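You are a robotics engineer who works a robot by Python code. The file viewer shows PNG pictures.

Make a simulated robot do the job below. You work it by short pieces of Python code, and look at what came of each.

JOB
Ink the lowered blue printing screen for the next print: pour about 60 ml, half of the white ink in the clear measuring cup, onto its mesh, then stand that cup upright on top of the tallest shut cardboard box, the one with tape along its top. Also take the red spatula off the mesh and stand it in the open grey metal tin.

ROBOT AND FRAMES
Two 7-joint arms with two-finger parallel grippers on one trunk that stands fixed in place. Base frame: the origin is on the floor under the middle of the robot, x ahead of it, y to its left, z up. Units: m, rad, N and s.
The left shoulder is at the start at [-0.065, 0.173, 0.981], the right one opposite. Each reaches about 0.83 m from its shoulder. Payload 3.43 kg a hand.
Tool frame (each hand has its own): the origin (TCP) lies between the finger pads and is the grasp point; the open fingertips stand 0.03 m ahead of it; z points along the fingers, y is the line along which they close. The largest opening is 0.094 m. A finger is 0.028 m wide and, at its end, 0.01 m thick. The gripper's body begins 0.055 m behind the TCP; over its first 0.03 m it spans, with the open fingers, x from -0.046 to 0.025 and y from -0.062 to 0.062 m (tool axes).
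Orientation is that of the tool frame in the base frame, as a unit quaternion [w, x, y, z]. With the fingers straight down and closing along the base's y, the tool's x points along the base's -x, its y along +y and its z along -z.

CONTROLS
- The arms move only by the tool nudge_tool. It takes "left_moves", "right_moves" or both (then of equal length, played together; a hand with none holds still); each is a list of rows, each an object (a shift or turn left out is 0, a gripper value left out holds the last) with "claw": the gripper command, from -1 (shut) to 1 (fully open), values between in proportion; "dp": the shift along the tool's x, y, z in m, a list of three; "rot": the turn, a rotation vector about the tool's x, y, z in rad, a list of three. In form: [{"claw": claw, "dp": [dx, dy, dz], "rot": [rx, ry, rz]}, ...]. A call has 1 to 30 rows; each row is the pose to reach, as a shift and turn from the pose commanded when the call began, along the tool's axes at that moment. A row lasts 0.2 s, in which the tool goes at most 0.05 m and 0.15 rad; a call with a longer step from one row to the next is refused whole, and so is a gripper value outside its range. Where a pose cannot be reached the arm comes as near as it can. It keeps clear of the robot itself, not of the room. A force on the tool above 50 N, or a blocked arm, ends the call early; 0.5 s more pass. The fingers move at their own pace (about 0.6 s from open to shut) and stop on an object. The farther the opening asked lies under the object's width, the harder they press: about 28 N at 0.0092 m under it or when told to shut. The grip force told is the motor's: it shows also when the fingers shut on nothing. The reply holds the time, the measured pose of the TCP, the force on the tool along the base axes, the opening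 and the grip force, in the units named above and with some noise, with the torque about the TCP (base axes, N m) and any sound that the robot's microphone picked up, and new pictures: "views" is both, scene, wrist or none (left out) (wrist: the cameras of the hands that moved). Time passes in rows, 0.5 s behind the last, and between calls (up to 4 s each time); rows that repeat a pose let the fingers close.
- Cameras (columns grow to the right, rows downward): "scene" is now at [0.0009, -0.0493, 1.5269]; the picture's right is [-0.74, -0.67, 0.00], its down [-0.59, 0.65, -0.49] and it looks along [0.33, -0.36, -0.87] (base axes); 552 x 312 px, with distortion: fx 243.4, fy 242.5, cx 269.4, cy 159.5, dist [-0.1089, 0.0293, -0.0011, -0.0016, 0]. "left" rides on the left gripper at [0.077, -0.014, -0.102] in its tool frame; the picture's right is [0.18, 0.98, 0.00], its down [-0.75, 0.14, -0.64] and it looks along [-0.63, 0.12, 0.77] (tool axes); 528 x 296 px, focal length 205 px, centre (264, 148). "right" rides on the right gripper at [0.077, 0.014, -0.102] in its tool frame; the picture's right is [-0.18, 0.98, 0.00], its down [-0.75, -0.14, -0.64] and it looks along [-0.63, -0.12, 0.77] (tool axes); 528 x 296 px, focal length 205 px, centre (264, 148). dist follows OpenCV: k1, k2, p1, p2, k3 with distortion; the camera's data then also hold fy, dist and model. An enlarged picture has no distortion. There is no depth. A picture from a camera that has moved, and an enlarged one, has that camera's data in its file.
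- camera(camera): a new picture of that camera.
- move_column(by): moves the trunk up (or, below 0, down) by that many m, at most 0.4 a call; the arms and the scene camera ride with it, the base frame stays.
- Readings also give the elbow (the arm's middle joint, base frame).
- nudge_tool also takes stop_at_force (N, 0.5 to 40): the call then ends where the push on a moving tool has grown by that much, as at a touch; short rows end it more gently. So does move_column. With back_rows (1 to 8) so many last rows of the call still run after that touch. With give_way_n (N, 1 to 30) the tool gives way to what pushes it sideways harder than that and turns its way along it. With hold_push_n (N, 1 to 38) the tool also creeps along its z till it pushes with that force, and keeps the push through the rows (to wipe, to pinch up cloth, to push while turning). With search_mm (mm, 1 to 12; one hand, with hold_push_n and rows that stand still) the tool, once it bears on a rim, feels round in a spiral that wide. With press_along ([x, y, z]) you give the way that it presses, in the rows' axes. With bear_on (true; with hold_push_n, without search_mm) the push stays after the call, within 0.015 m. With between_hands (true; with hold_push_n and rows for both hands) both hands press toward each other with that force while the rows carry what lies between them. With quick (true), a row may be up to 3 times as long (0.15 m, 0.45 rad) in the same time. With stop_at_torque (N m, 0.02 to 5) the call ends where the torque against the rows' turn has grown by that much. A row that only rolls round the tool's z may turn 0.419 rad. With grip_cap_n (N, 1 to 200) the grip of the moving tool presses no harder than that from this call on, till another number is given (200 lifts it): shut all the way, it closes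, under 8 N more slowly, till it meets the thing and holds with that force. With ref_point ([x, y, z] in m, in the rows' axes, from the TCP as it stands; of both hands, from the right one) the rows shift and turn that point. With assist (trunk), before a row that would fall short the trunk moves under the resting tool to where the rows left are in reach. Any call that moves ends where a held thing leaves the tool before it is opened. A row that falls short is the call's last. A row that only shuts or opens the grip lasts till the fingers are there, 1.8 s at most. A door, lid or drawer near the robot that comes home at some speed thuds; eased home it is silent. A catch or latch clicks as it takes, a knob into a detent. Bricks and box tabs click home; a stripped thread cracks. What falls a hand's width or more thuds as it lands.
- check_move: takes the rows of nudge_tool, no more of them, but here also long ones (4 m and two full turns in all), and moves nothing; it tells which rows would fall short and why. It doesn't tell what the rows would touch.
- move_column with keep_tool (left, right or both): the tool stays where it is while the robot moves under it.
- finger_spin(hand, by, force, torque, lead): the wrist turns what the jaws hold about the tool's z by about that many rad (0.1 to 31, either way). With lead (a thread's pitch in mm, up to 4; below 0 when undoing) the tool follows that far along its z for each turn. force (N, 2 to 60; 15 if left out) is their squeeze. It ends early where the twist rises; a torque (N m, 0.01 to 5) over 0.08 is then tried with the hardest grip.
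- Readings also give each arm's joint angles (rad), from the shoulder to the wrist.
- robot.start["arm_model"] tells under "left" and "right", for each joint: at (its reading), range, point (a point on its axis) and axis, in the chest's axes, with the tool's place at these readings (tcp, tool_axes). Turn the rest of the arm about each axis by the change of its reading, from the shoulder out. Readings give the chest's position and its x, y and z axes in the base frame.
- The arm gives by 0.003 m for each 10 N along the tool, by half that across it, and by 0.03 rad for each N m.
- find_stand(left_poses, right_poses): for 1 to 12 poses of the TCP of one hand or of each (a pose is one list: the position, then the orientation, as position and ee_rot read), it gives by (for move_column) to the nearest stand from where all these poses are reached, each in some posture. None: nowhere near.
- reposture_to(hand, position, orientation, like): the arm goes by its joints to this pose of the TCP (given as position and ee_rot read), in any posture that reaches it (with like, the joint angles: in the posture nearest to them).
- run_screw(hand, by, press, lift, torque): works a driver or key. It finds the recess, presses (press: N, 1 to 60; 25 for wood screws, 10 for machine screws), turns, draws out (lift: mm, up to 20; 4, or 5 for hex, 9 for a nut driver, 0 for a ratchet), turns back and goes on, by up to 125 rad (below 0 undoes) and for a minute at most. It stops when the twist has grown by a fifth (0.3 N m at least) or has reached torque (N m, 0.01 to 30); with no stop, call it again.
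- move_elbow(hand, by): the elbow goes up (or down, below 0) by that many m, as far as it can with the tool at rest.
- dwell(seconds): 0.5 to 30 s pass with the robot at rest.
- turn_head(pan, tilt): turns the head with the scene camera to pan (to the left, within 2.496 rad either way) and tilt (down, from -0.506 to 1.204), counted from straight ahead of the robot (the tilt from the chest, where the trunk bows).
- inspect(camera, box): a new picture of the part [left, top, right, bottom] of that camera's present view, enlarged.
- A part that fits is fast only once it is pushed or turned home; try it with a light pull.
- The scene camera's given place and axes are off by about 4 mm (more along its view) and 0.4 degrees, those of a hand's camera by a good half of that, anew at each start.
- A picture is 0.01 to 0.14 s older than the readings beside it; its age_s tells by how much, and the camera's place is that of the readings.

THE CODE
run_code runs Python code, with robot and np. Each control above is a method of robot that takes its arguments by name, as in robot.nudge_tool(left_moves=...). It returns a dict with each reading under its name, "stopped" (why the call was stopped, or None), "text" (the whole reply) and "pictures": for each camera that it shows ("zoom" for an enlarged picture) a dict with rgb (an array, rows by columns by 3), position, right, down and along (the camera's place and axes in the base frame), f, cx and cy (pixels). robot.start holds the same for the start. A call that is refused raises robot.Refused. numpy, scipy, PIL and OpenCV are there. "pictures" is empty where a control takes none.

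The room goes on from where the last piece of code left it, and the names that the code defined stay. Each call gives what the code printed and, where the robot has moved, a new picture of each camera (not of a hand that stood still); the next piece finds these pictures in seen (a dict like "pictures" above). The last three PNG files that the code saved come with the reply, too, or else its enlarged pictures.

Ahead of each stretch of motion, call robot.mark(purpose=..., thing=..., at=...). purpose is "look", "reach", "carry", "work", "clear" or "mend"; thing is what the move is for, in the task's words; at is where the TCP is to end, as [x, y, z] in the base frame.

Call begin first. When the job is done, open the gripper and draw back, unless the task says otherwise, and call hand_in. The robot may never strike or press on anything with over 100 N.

Request:
begin()

```text
The code runs in /workdir/runs/start0.
clock: 0.0
left_position: [0.2939, -0.0483, 1.2025]
left_ee_rot: [0.0, 0.0, 1.0, -0.001]
left_force: [-0.2, 0.0, 0.4]
left_moment: [0.02, 0.0, 0.01]
left_width: 0.0939
left_gripper_force: 0.0
left_joint angles: [-1.087, 0.538, -0.374, 0.789, -0.19, 1.962, 0.661]
left_elbow: [0.0834, 0.1071, 1.261]
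right_position: [0.0207, -0.4319, 1.181]
right_ee_rot: [0.0, 0.0, 1.0, 0.0]
right_force: [-0.5, 0.4, 0.4]
right_moment: [0.0, -0.02, 0.0]
right_width: 0.094
right_gripper_force: 0.0
right_joint angles: [0.976, -0.552, -0.119, 1.578, -0.08, 1.728, -1.145]
right_elbow: [-0.0947, -0.1677, 1.3055]
trunk travel left (down, up): [-0.259, 0.076]
chest position: [-0.0943, 0.0001, 0.9872]
chest axes: [[0.9874, -0.0004, -0.158], [0.0004, 1.0, 0.0], [0.158, -0.0001, 0.9874]]
head pan, tilt: [-0.833, 1.058]
at 0 s; pictures: scene, right, left
```

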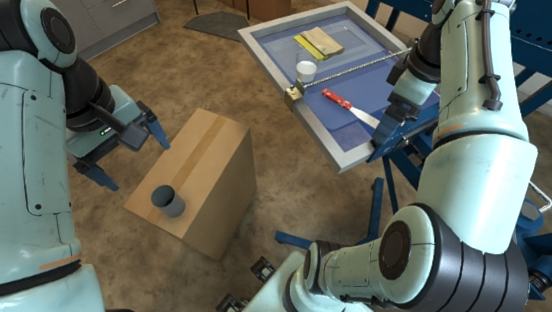

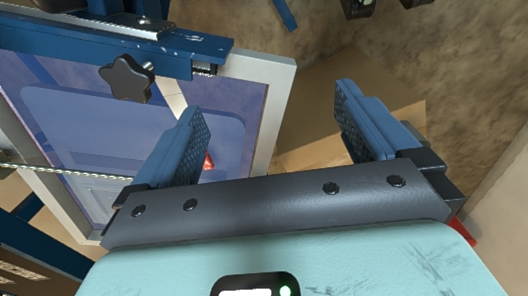

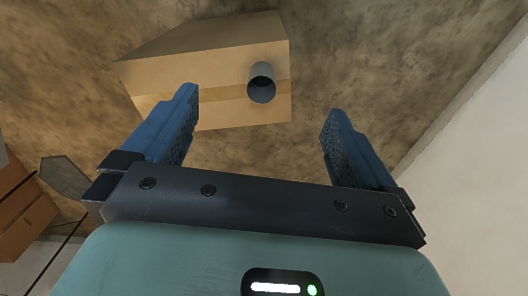

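```python
print(robot.start.keys())
for k,v in robot.start['pictures'].items():
    print(k,{a:b for a,b in v.items() if a!='rgb'})
print(robot.start['arm_model'])
from PIL import Image
def save(p,name,scale=1):
    im=Image.fromarray(np.asarray(p['rgb']).astype('uint8'))
    if scale!=1: im=im.resize((int(im.width*scale),int(im.height*scale)),Image.LANCZOS)
    im.save(name)
S0=robot.start['pictures']
z1=robot.inspect(camera='scene',box=[230,0,450,180])['pictures']['zoom']
z2=robot.inspect(camera='scene',box=[110,90,290,270])['pictures']['zoom']
print({a:b for a,b in z1.items() if a!='rgb'}, z1['rgb'].shape)
save(z1,'a.png');save(z2,'b.png');save(S0['scene'],'c.png',2.5)
```

```text
dict_keys(['stopped', 'text', 'clock', 'left_position', 'left_ee_rot', 'left_force', 'left_moment', 'left_width', 'left_gripper_force', 'left_joint angles', 'left_elbow', 'right_position', 'right_ee_rot', 'right_force', 'right_moment', 'right_width', 'right_gripper_force', 'right_joint angles', 'right_elbow', 'trunk travel left (down, up)', 'chest position', 'chest axes', 'head pan, tilt', 'pictures', 'arm_model'])
scene {'position': array([ 9.0000e-04, -4.9300e-02,  1.5269e+00]), 'right': array([-0.7404, -0.6722,  0.    ]), 'down': array([-0.5856,  0.645 , -0.4909]), 'along': array([ 0.33  , -0.3635, -0.8712]), 'f': 243.4, 'cx': 269.4, 'cy': 159.5, 'fy': 242.5, 'dist': array([-0.1089,  0.0293, -0.0011, -0.0016,  0.    ]), 'model': 'radial', 'age_s': 0.025}
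right {'position': array([-0.0553, -0.4188,  1.2826]), 'right': array([ 0.1851,  0.9827, -0.0028]), 'down': array([ 0.7547, -0.1403,  0.6408]), 'along': array([ 0.6293, -0.1208, -0.7677]), 'f': 204.6, 'cx': 264.0, 'cy': 148.0, 'age_s': 0.037}
left {'position': array([ 0.2173, -0.063 ,  1.3048]), 'right': array([-1.827e-01,  9.832e-01, -5.000e-04]), 'down': array([0.7539, 0.1405, 0.6417]), 'along': array([ 0.631 ,  0.1169, -0.7669]), 'f': 204.6, 'cx': 264.0, 'cy': 148.0, 'age_s': 0.053}
{'left': {'at': [-1.08717, 0.53756, -0.37315, 0.78906, -0.18972, 1.96088, 0.66113], 'range': [[-2.25147, 2.25147], [-1.46608, 2.05949], [-2.56563, 2.56563], [0.03491, 2.56563], [-2.86234, 2.86234], [-2.00713, 2.00713], [-3.00197, 3.00197]], 'point': [[0.03, 0.1192, -0.1485], [0.03, 0.1734, 0.0], [0.053, 0.1607, 0.0931], [0.1314, 0.1073, 0.3009], [0.183, 0.0667, 0.3785], [0.3167, -0.0482, 0.4779], [0.3278, -0.0482, 0.4088]], 'axis': [[0.0, 0.3429, 0.9394], [0.8853, 0.4368, -0.1594], [-0.2381, 0.1314, -0.9623], [0.6788, 0.7311, -0.0682], [-0.6607, 0.5677, -0.4911], [0.6063, 0.7894, 0.0968], [-0.158, 0.0003, 0.9874]], 'slides': [False, False, False, False, False, False, False], 'tcp': [0.3491, -0.0482, 0.2755], 'tool_axes': [[-0.9874, 0.0, -0.158], [0.0, 1.0, -0.0003], [0.158, -0.0003, -0.9874]]}, 'right': {'at': [0.97634, -0.551, -0.11868, 1.57778, -0.07959, 1.72735, -1.14529], 'range': [[-2.25147, 2.25147], [-1.46608, 2.05949], [-2.56563, 2.56563], [0.03491, 2.56563], [-2.86234, 2.86234], [-2.00713, 2.00713], [-3.00197, 3.00197]], 'point': [[0.03, -0.1192, -0.1485], [0.03, -0.1734, 0.0], [0.0016, -0.1623, 0.0918], [-0.0512, -0.1682, 0.314], [-0.0255, -0.25, 0.3685], [0.051, -0.4321, 0.4128], [0.062, -0.4321, 0.3436]], 'axis': [[0.0, 0.3429, -0.9394], [0.8284, 0.5262, 0.1921], [-0.2932, 0.1152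, 0.9491], [0.8791, 0.4227, 0.2203], [0.3779, -0.8997, 0.2185], [0.8994, 0.4127, 0.144], [0.1582, -0.0001, -0.9874]], 'slides': [False, False, False, False, False, False, False], 'tcp': [0.0834, -0.4321, 0.2103], 'tool_axes': [[-0.9874, 0.0, -0.1582], [0.0, 1.0, -0.0001], [0.1582, -0.0001, -0.9874]]}}
{'position': array([ 9.0000e-04, -4.9300e-02,  1.5269e+00]), 'right': array([-0.7404, -0.6722,  0.    ]), 'down': array([-0.5856,  0.645 , -0.4909]), 'along': array([ 0.33  , -0.3635, -0.8712]), 'f': 387.7, 'cx': 150.3, 'cy': 279.3, 'age_s': 0.025} (315, 552, 3)
at 0 s; pictures: a.png, b.png, c.png
```

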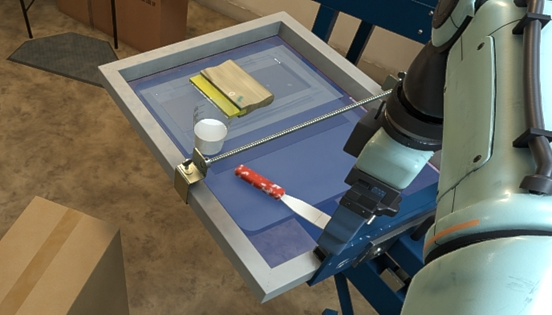

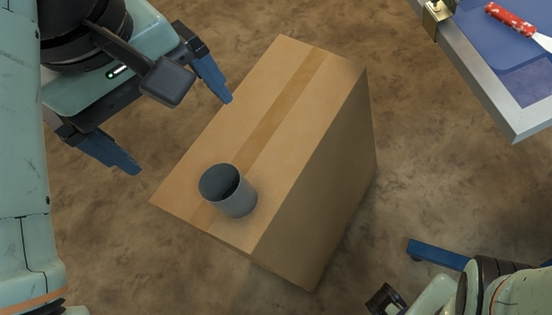

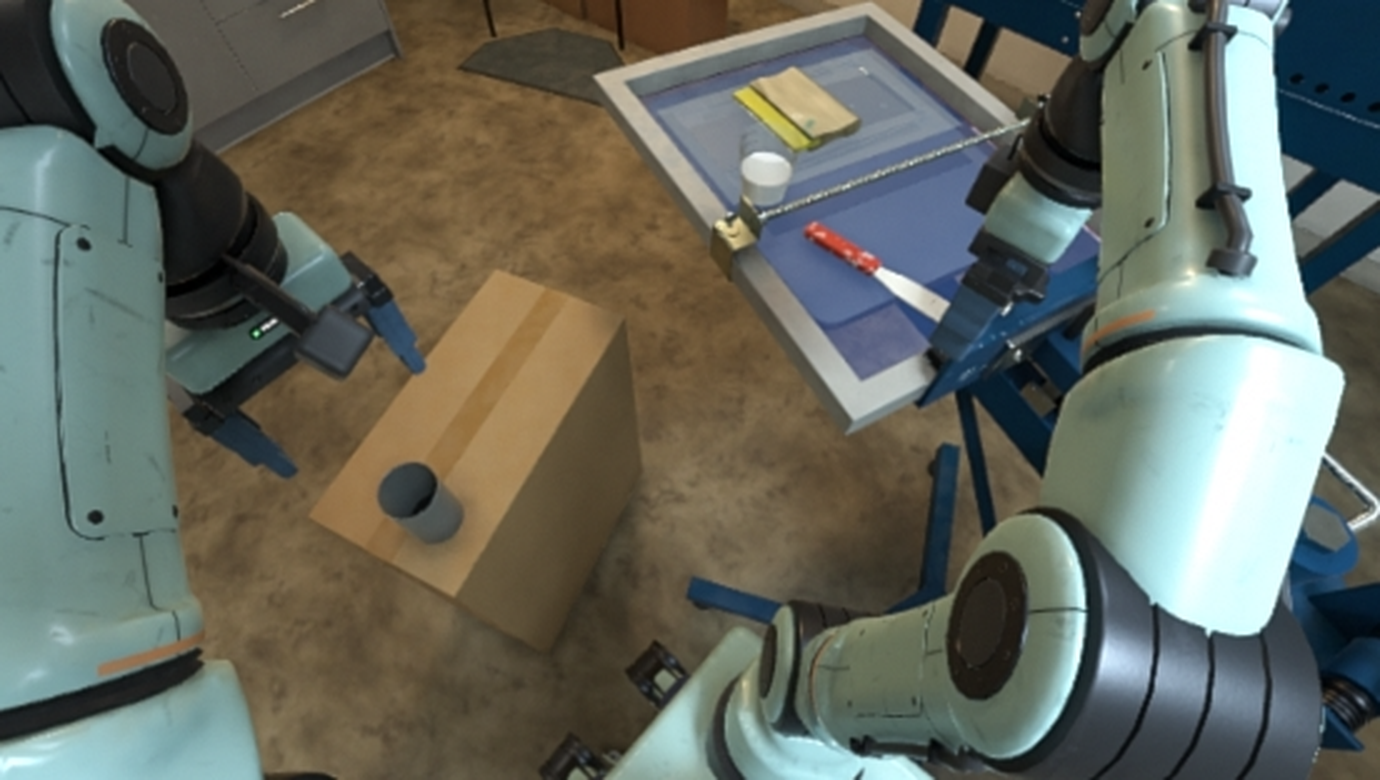

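```python
def insp(cam,box,name=None,scale=2):
    p=robot.inspect(camera=cam,box=box)['pictures']['zoom']
    if name: save(p,name,scale)
    return p
zc=insp('scene',[275,45,345,105],'a.png')
zs=insp('scene',[310,75,400,140],'b.png')
zr=insp('right',[100,40,320,200],'c.png')
for p in (zc,zs,zr): print({a:b for a,b in p.items() if a!='rgb'}, p['rgb'].shape)
```

```text
{'position': array([ 9.0000e-04, -4.9300e-02,  1.5269e+00]), 'right': array([-0.7404, -0.6722,  0.    ]), 'down': array([-0.5856,  0.645 , -0.4909]), 'along': array([ 0.33  , -0.3635, -0.8712]), 'f': 1197.7, 'cx': 69.1, 'cy': 584.9, 'age_s': 0.025} (315, 552, 3)
{'position': array([ 9.0000e-04, -4.9300e-02,  1.5269e+00]), 'right': array([-0.7404, -0.6722,  0.    ]), 'down': array([-0.5856,  0.645 , -0.4909]), 'along': array([ 0.33  , -0.3635, -0.8712]), 'f': 1111.1, 'cx': -129.3, 'cy': 404.2, 'age_s': 0.025} (315, 552, 3)
{'position': array([-0.0553, -0.4188,  1.2826]), 'right': array([ 0.1851,  0.9827, -0.0028]), 'down': array([ 0.7547, -0.1403,  0.6408]), 'along': array([ 0.6293, -0.1208, -0.7677]), 'f': 378.5, 'cx': 363.9, 'cy': 199.8, 'age_s': 0.037} (296, 528, 3)
at 0 s; pictures: a.png, b.png, c.png
```

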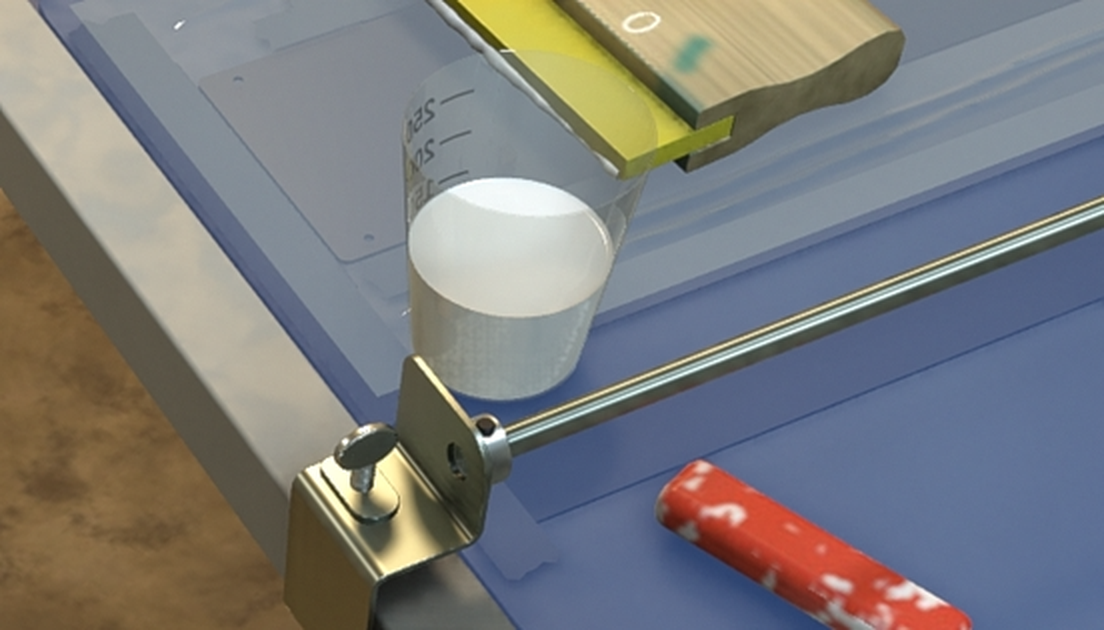

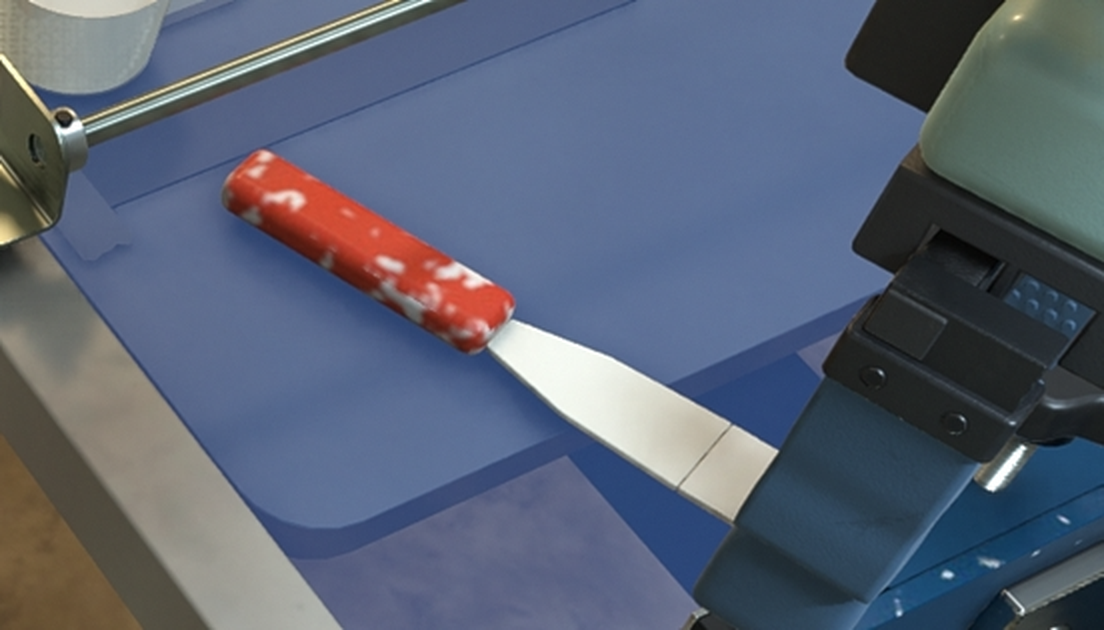

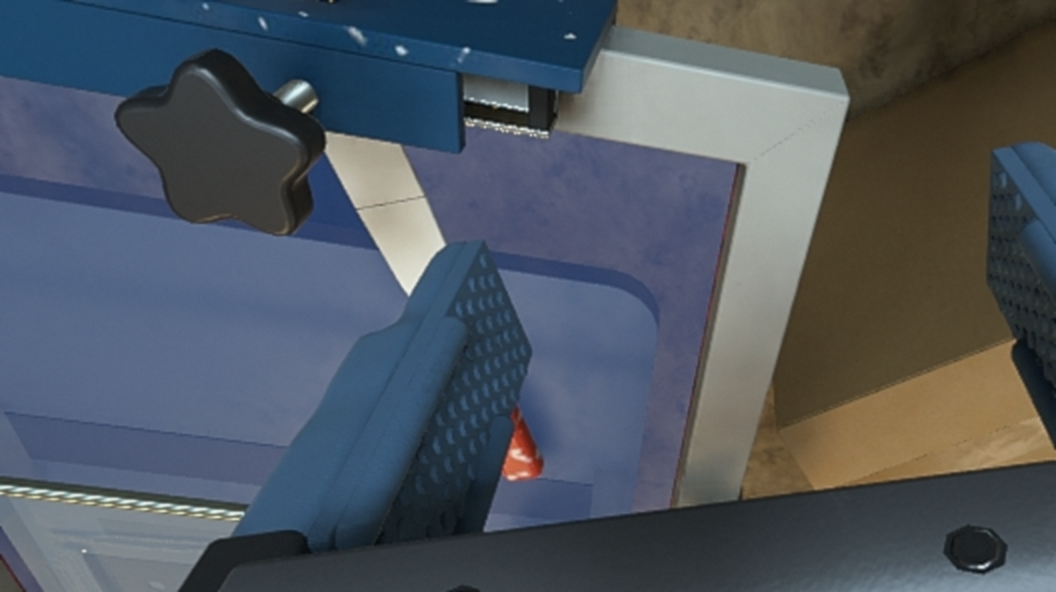

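```python
import cv2
def ray(p,u,v):
    if 'dist' in p:
        K=np.array([[p['f'],0,p['cx']],[0,p['fy'],p['cy']],[0,0,1]])
        x,y=cv2.undistortPoints(np.array([[[u,v]]],float),K,np.array(p['dist'],float))[0,0]
    else:
        x=(u-p['cx'])/p['f'];y=(v-p['cy'])/p['f']
    d=np.array(p['along'])+x*np.array(p['right'])+y*np.array(p['down'])
    return np.array(p['position'],float),d/np.linalg.norm(d)
def R2(p,u,v,s=2): return ray(p,(u+.5)/s-.5,(v+.5)/s-.5)
def tri(*rays):
    A=np.zeros((3,3));b=np.zeros(3)
    for o,d in rays:
        M=np.eye(3)-np.outer(d,d);A+=M;b+=M@o
    x=np.linalg.solve(A,b)
    return x.round(4),[round(float(np.linalg.norm(np.cross(x-o,d))),4) for o,d in rays]
def onz(r,z):
    o,d=r; return (o+d*(z-o[2])/d[2]).round(4)
def proj(p,X):
    X=np.array(X,float)-p['position']
    x=X@np.array(p['right'])/(X@np.array(p['along']));y=X@np.array(p['down'])/(X@np.array(p['along']))
    if 'dist' in p:
        k1,k2,p1,p2,k3=p['dist'];r2=x*x+y*y;g=1+k1*r2+k2*r2*r2
        x,y=x*g+2*p1*x*y+p2*(r2+2*x*x),y*g+p1*(r2+2*y*y)+2*p2*x*y
    return np.stack([p['f']*x+p['cx'],p.get('fy',p['f'])*y+p['cy']],-1)
zf=insp('scene',[310,120,390,180],'a.png')
zbs=insp('scene',[115,100,275,270],'b.png')
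zbl=insp('left',[100,0,310,140],'c.png')
```

```text
at 0 s; pictures: a.png, b.png, c.png
```

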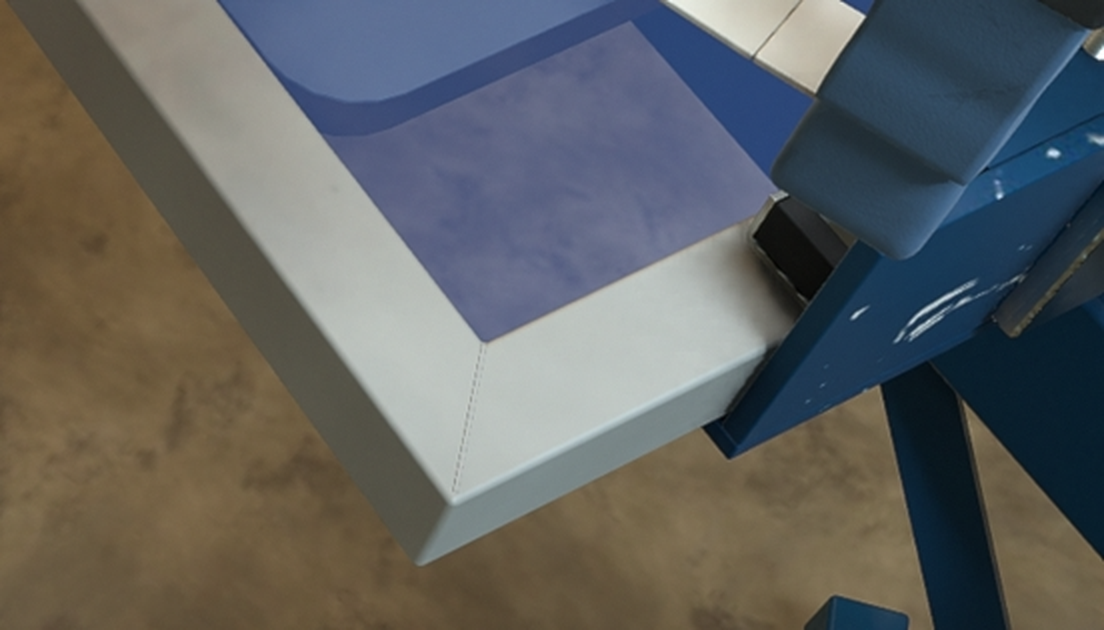

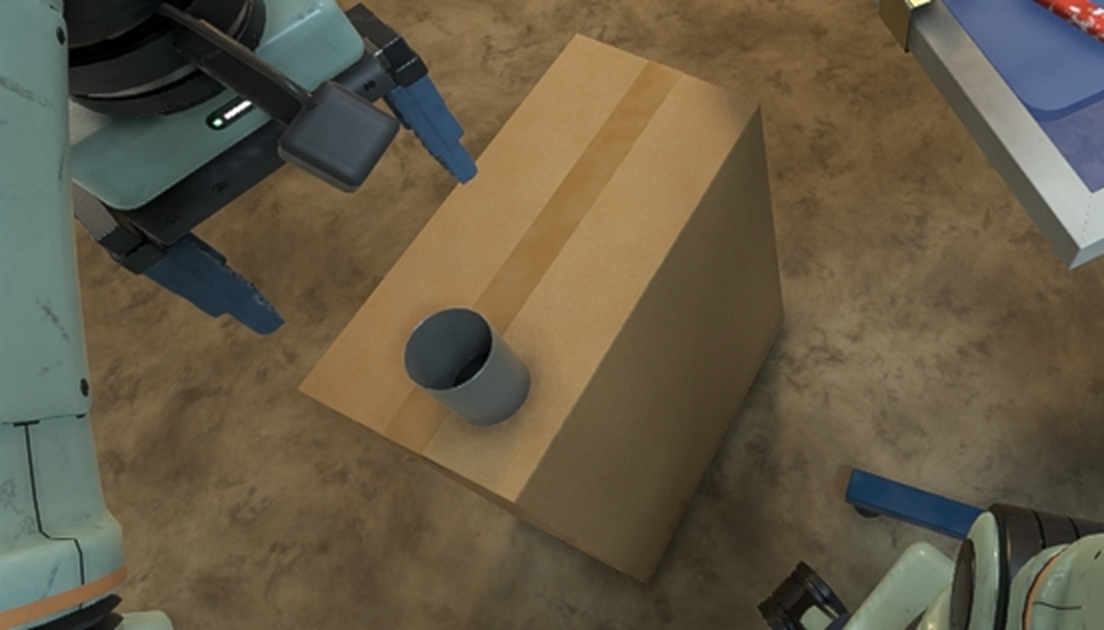

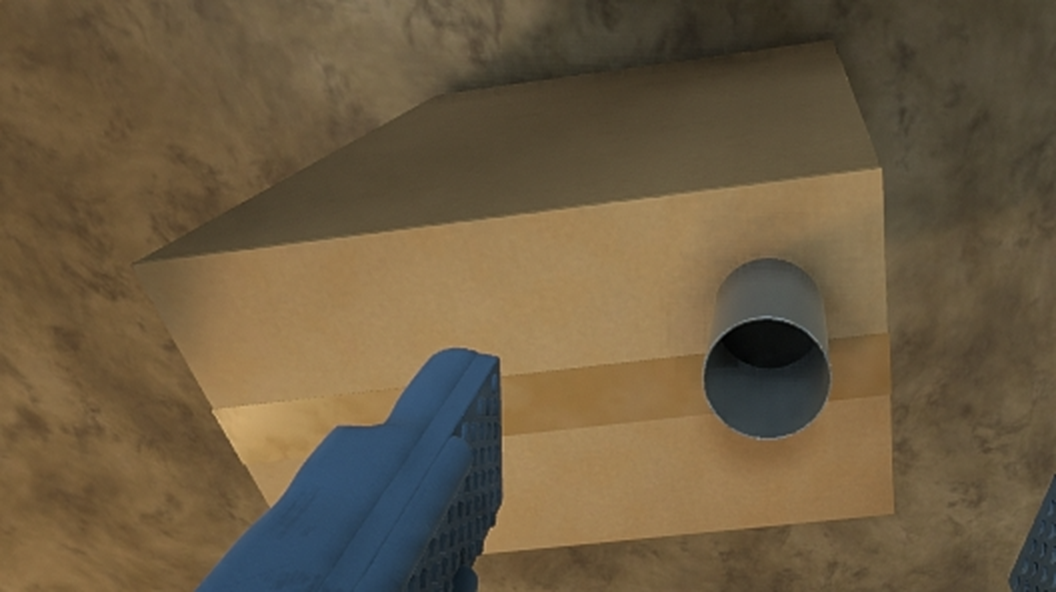

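```python
print('frame outer top',tri(R2(zf,453,502),R2(zr,848,98)))
print('frame inner top',tri(R2(zf,485,343),R2(zr,746,164)))
print('blade line a',tri(R2(zs,678,490),R2(zr,424,196)))
print('blade line b',tri(R2(zs,732,424),R2(zr,357,209)))
print('box near left',tri(R2(zbs,514,501),R2(zbl,881,168)))
print('box far left',tri(R2(zbs,299,389),R2(zbl,893,513)))
print('box near right',tri(R2(zbs,759,101),R2(zbl,133,264)),tri(R2(zbs,759,101),R2(zbl,133,264),R2(zr,779,429)))
print('box bottom left',tri(R2(zbs,647,583),R2(zbl,833,40)))
print('tin top',tri(R2(zbs,449,349),R2(zbl,767,378)))
```

```text
frame outer top (array([ 0.0557, -0.3909,  0.9659]), [0.0005, 0.0005])
frame inner top (array([ 0.0761, -0.4368,  0.9651]), [0.0007, 0.0007])
blade line a (array([ 0.0762, -0.5973,  0.9327]), [0.0006, 0.0006])
blade line b (array([ 0.0767, -0.6333,  0.9331]), [0.0011, 0.0011])
box near left (array([0.3387, 0.0317, 0.6678]), [0.0028, 0.0028])
box far left (array([0.6259, 0.1224, 0.6232]), [0.0021, 0.0021])
box near right (array([ 0.4782, -0.4527,  0.7092]), [0.0014, 0.0014]) (array([ 0.4911, -0.4681,  0.6809]), [0.0044, 0.0024, 0.0028])
box bottom left (array([ 0.3371,  0.0317, -0.021 ]), [0.0017, 0.0017])
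tin top (array([ 0.4455, -0.0243,  0.7862]), [0.0038, 0.0038])
at 0 s; pictures: none, as the robot has not moved
```

```python
for z in (0.66,0.68,0.70):
    print(z)
    print(' s',[onz(R2(zbs,*q),z)[:2] for q in [(514,501),(299,389),(577,34),(759,101)]])
    print(' l',[onz(R2(zbl,*q),z)[:2] for q in [(881,168),(893,513),(133,264)]])
    print(' r',onz(R2(zr,779,429),z)[:2])
print('floor',onz(R2(zbs,647,583),0),onz(R2(zbl,833,40),0),onz(R2(zbs,784,325),0),onz(R2(zbl,437,96),0))
print('frame', [onz(ray(z1,*q),0.965) for q in [(98,66),(284,11),(265,294),(118,70),(281,21),(270,268)]])
print('handle',[onz(R2(zs,*q),0.945) for q in [(243,177),(495,320)]])
print('cup bottom',onz(R2(zc,500,400),0.931))
zr2=insp('right',[270,30,450,180],'a.png')
zt=insp('scene',[170,0,310,60],'b.png')
zr3=insp('right',[0,130,150,260],'c.png')
```

```text
0.66
 s [array([0.3426, 0.0352]), array([0.6023, 0.117 ]), array([ 0.7666, -0.3942]), array([ 0.5083, -0.4782])]
 l [array([0.3395, 0.03  ]), array([0.6022, 0.1108]), array([ 0.4985, -0.4834])]
 r [ 0.5062 -0.4693]
0.68
 s [array([0.3347, 0.0332]), array([0.5884, 0.1132]), array([ 0.749 , -0.3862]), array([ 0.4966, -0.4683])]
 l [array([0.3357, 0.0271]), array([0.5902, 0.1054]), array([ 0.4897, -0.4703])]
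 r [ 0.4882 -0.4677]
0.7
 s [array([0.3269, 0.0313]), array([0.5745, 0.1093]), array([ 0.7313, -0.3783]), array([ 0.4849, -0.4584])]
 l [array([0.3319, 0.0242]), array([0.5783, 0.1   ]), array([ 0.481 , -0.4573])]
 r [ 0.4702 -0.4661]
floor [0.3328 0.0323 0.    ] [0.3349 0.0285 0.    ] [ 0.4817 -0.4534  0.    ] [ 0.4881 -0.4642 -0.    ]
frame [array([ 0.7039, -0.636 ,  0.965 ]), array([ 0.5083, -1.1506,  0.965 ]), array([ 0.0569, -0.389 ,  0.965 ]), array([ 0.657 , -0.6571,  0.965 ]), array([ 0.4868, -1.1024,  0.965 ]), array([ 0.0786, -0.4361,  0.965 ])]
handle [array([ 0.263 , -0.6049,  0.945 ]), array([ 0.1594, -0.6083,  0.945 ])]
cup bottom [ 0.3406 -0.6109  0.931 ]
at 0 s; pictures: a.png, b.png, c.png
```

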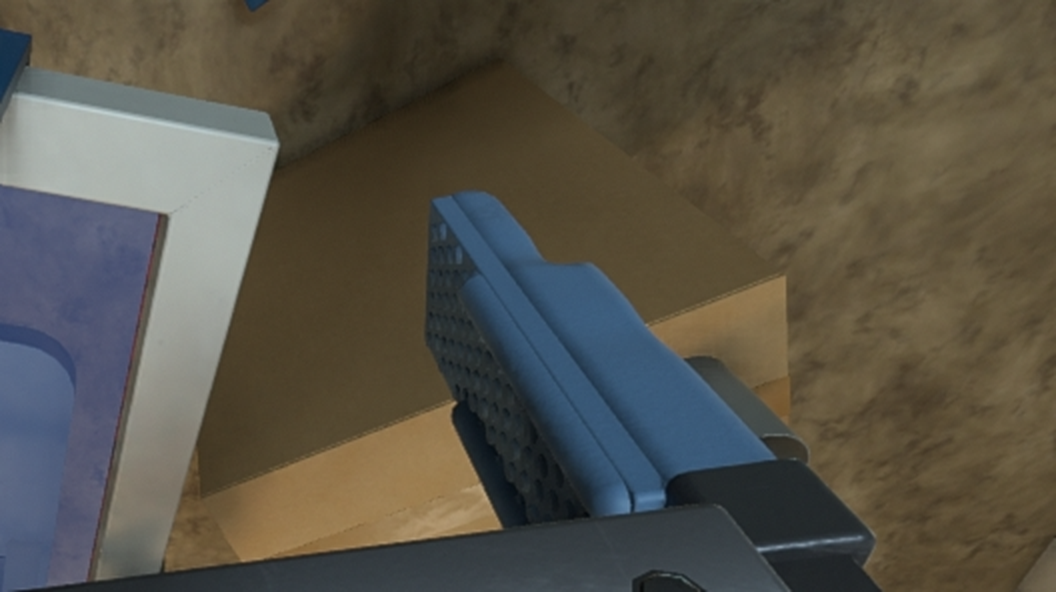

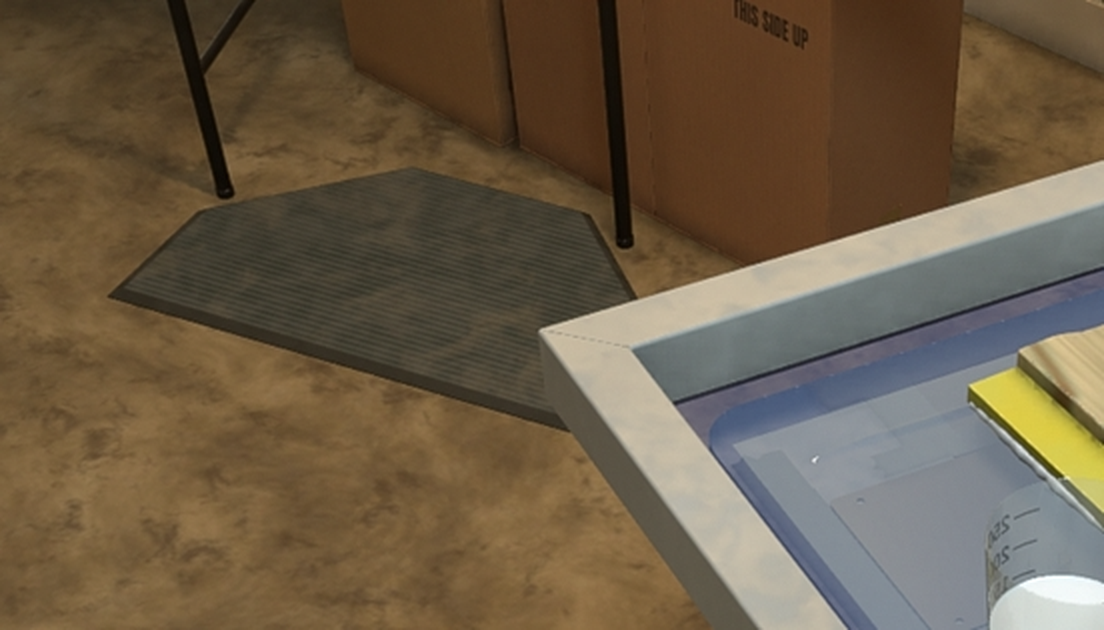

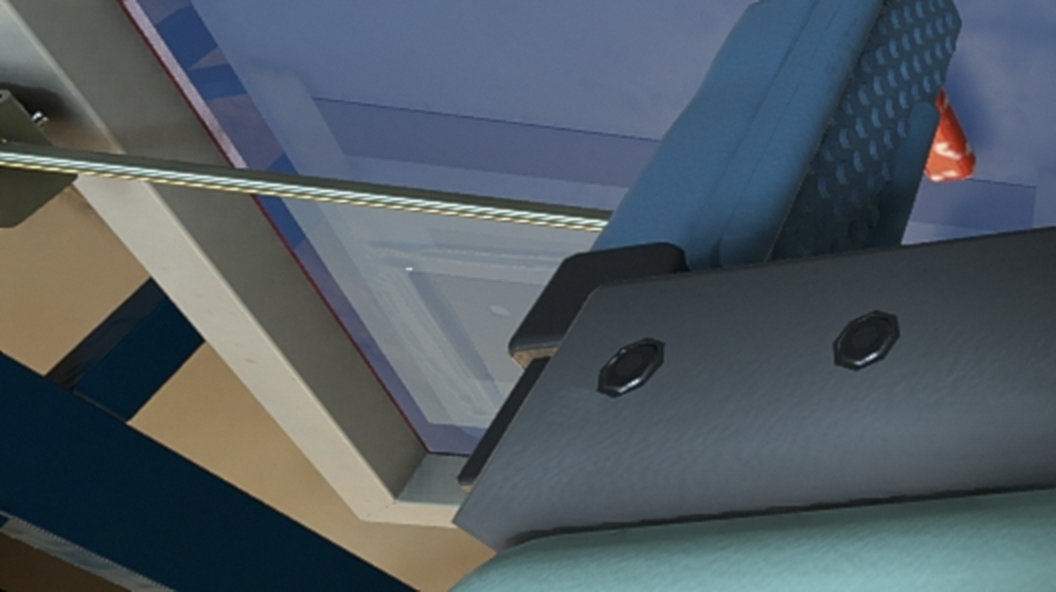

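```python
robot.mark(purpose='look',thing='printing screen and cardboard boxes',at=[0.0207,-0.4319,1.181])
r=robot.turn_head(pan=-0.95,tilt=0.62)
print(r['text'])
S1=r['pictures']['scene']
print({a:b for a,b in S1.items() if a!='rgb'})
save(S1,'a.png',2.5)
```

```text
clock: 1.3
left_position: [0.2939, -0.0481, 1.2025]
left_ee_rot: [0.0, 0.0, 1.0, -0.001]
left_force: [-0.1, 0.4, 0.2]
left_moment: [0.0, -0.02, 0.01]
left_width: 0.0939
left_gripper_force: 0.2
left_joint angles: [-1.087, 0.538, -0.374, 0.789, -0.19, 1.962, 0.661]
left_elbow: [0.0834, 0.1071, 1.261]
right_position: [0.0208, -0.4319, 1.181]
right_ee_rot: [0.0, 0.0, 1.0, 0.0]
right_force: [0.0, 0.2, -0.4]
right_moment: [0.01, -0.01, 0.0]
right_width: 0.094
right_gripper_force: 0.0
right_joint angles: [0.976, -0.552, -0.119, 1.578, -0.08, 1.728, -1.145]
right_elbow: [-0.0947, -0.1677, 1.3055]
trunk travel left (down, up): [-0.259, 0.076]
chest position: [-0.0943, 0.0001, 0.9872]
chest axes: [[0.9874, 0.0, -0.158], [0.0, 1.0, 0.0], [0.158, 0.0, 0.9874]]
head pan, tilt: [-0.949, 0.62]
{'position': array([ 0.0078, -0.0722,  1.5614]), 'right': array([-0.8134, -0.5817,  0.    ]), 'down': array([-0.3379,  0.4725, -0.814 ]), 'along': array([ 0.4735, -0.6621, -0.5809]), 'f': 243.4, 'cx': 269.4, 'cy': 159.5, 'fy': 242.5, 'dist': array([-0.1089,  0.0293, -0.0011, -0.0016,  0.    ]), 'model': 'radial', 'age_s': 0.045}
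at 1 s; pictures: scene, a.png
```

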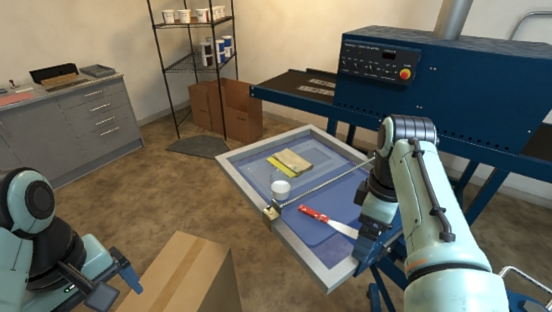

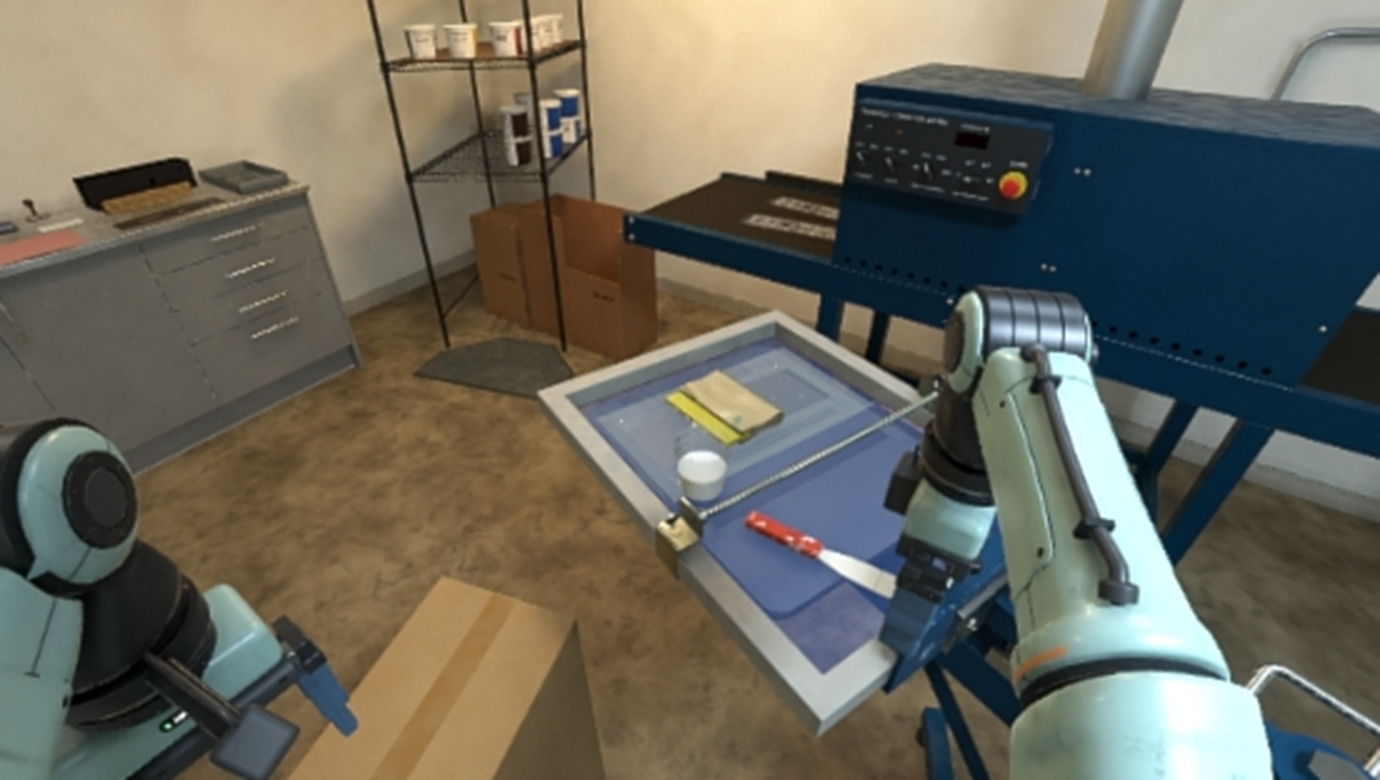

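```python
zc1=insp('scene',[250,160,310,212],'a.png')
zo1=insp('scene',[210,115,400,235],'b.png')
zs1=insp('scene',[285,190,375,250],'c.png')
print({a:b for a,b in zc1.items() if a!='rgb'})
```

```text
{'position': array([ 0.0078, -0.0722,  1.5614]), 'right': array([-0.8134, -0.5817,  0.    ]), 'down': array([-0.3379,  0.4725, -0.814 ]), 'along': array([ 0.4735, -0.6621, -0.5809]), 'f': 1451.6, 'cx': 211.7, 'cy': -2.8, 'age_s': 0.045}
at 1 s; pictures: a.png, b.png, c.png
```

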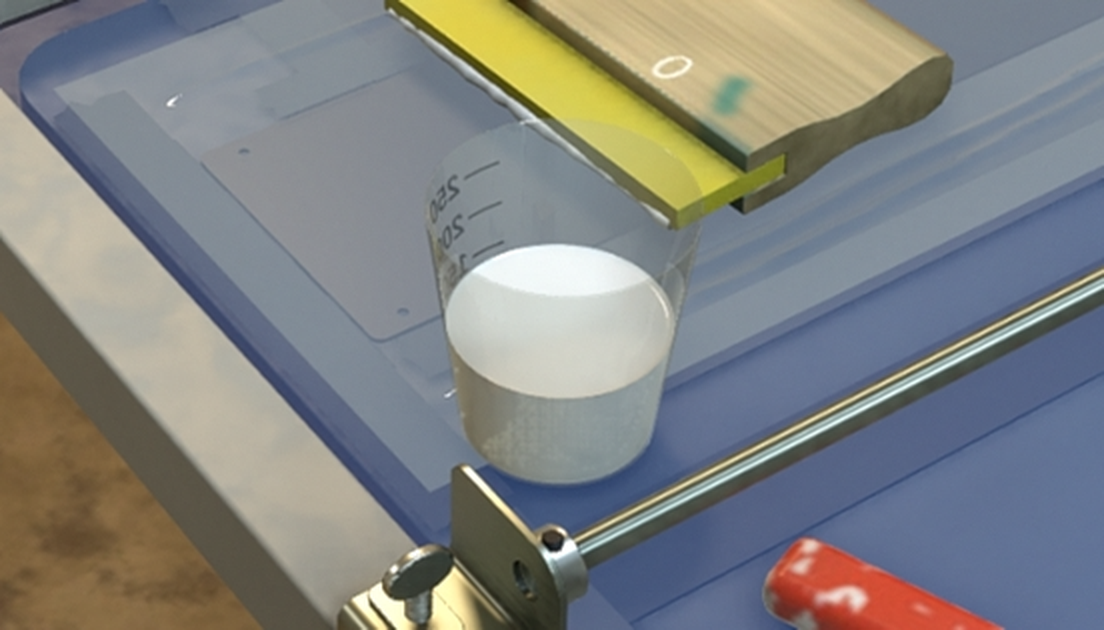

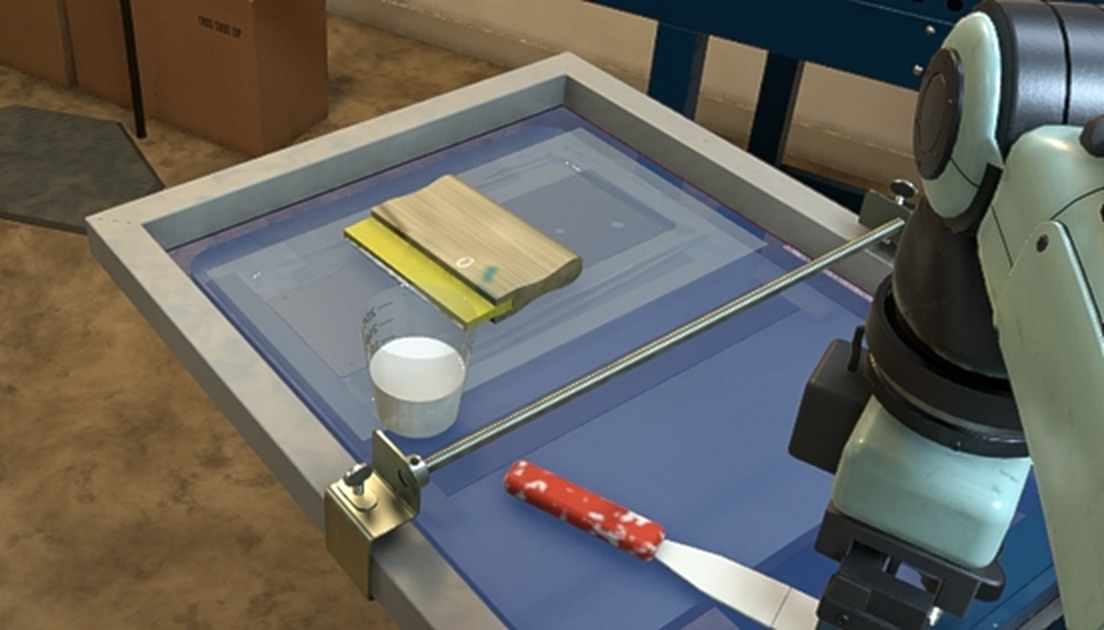

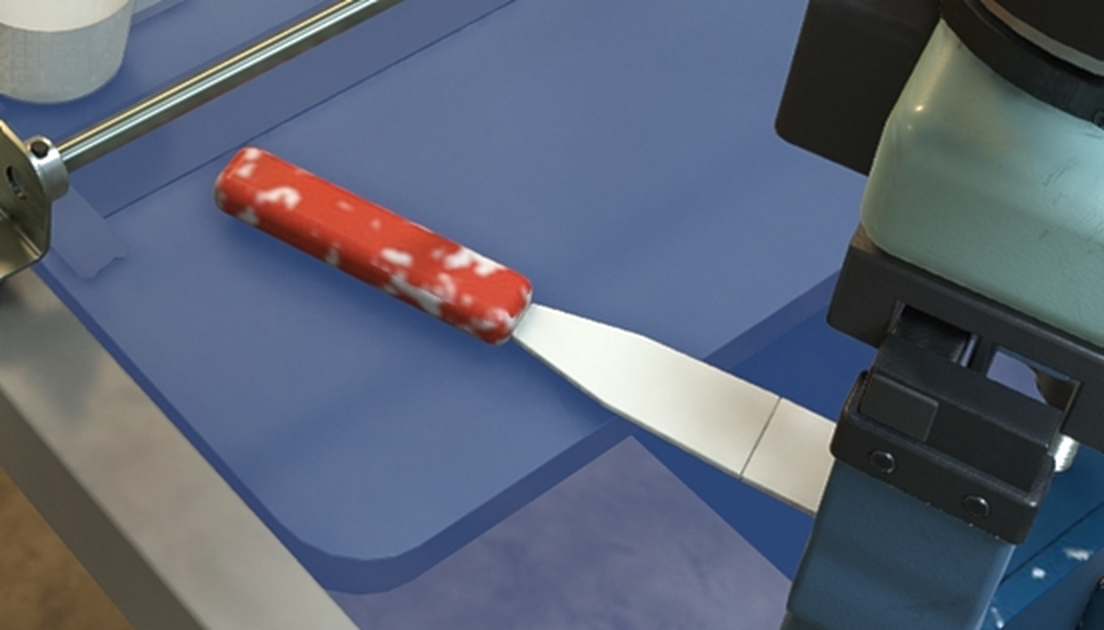

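```python
from scipy.optimize import least_squares
from scipy.spatial.transform import Rotation as Rot, Slerp
# mesh height from far inner corner
top=onz(R2(zo1,567,76),0.965)
o,d=R2(zo1,562,106); t=np.linalg.norm(top[:2]-o[:2])/np.linalg.norm(d[:2]); print('far inner corner',top,o+t*d)
def circ(pts):
    pts=np.array(pts)[:,:2]
    s=least_squares(lambda q:np.linalg.norm(pts-q[:2],axis=1)-q[2],[*pts.mean(0),0.03]);return s.x.round(4),np.abs(s.fun).max().round(4)
ink=[(447,320),(560,244),(672,320),(560,398),(480,267),(640,267),(480,375),(640,376)]
rim=[(426,205),(565,118),(703,205),(565,296),(470,142),(660,142),(475,272),(655,274)]
bot=[(465,432),(480,458),(510,476),(556,485),(600,478),(635,458),(652,435)]
for z in (0.925,0.93,0.935): print('bot',z,circ([onz(R2(zc1,*q),z) for q in bot]))
for z in (0.965,0.97,0.975,0.98): print('ink',z,circ([onz(R2(zc1,*q),z) for q in ink]))
for z in (1.01,1.015,1.02,1.025): print('rim',z,circ([onz(R2(zc1,*q),z) for q in rim]))
print('handle end',tri(R2(zs1,232,172),R2(zs,240,177),R2(zr3,950,181)))
print('bracket top',tri(R2(zc1,463,465),R2(zc,417,356)))
print('squeegee',[onz(R2(zo1,*q),0.945) for q in [(345,232),(470,323),(582,262),(450,176)]])
# rod: intersect planes
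def plane(r1,r2):
    n=np.cross(r1[1],r2[1]);n/=np.linalg.norm(n);return n,n@r1[0]
n,c=plane(R2(zr3,10,156),R2(zr3,600,220))
for q in [(425,467),(900,224)]:
    o,d=R2(zo1,*q);print('rod',o+d*(c-n@o)/(n@d))
print('bracket base',[onz(R2(zo1,*q),0.968) for q in [(328,490),(371,540),(418,514),(374,470)]])
im=np.asarray(zc1['rgb']).astype(float)[40:260,190:380]
im=np.clip((im-70)*2.2,0,255).astype('uint8')
Image.fromarray(im).resize((190*5,220*5),Image.BICUBIC).save('a.png')
```

```text
far inner corner [ 0.4819 -1.0984  0.965 ] [ 0.4834765  -1.09767019  0.92962516]
bot 0.925 (array([ 0.3605, -0.6369,  0.0302]), np.float64(0.0005))
bot 0.93 (array([ 0.3577, -0.6324,  0.0299]), np.float64(0.0005))
bot 0.935 (array([ 0.3549, -0.628 ,  0.0297]), np.float64(0.0005))
ink 0.965 (array([ 0.3609, -0.6375,  0.0347]), np.float64(0.0007))
ink 0.97 (array([ 0.358 , -0.6328,  0.0344]), np.float64(0.0007))
ink 0.975 (array([ 0.355 , -0.628 ,  0.0341]), np.float64(0.0007))
ink 0.98 (array([ 0.3521, -0.6233,  0.0339]), np.float64(0.0007))
rim 1.01 (array([ 0.3612, -0.6385,  0.0411]), np.float64(0.0008))
rim 1.015 (array([ 0.358 , -0.6334,  0.0407]), np.float64(0.0008))
rim 1.02 (array([ 0.3548, -0.6282,  0.0404]), np.float64(0.0008))
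rim 1.025 (array([ 0.3516, -0.6231,  0.04  ]), np.float64(0.0008))
handle end (array([ 0.2678, -0.6148,  0.936 ]), [0.0023, 0.0016, 0.0033])
bracket top (array([ 0.3056, -0.5047,  1.0418]), [0.0005, 0.0005])
squeegee [array([ 0.5212, -0.7664,  0.945 ]), array([ 0.3684, -0.7241,  0.945 ]), array([ 0.3335, -0.8472,  0.945 ]), array([ 0.4947, -0.8954,  0.945 ])]
rod [ 0.28588915 -0.52978657  1.00002445]
rod [ 0.12031039 -0.96600667  1.00337347]
bracket base [array([ 0.3417, -0.5026,  0.968 ]), array([ 0.2955, -0.4852,  0.968 ]), array([ 0.2833, -0.5195,  0.968 ]), array([ 0.3276, -0.5341,  0.968 ])]
at 1 s; pictures: a.png
```

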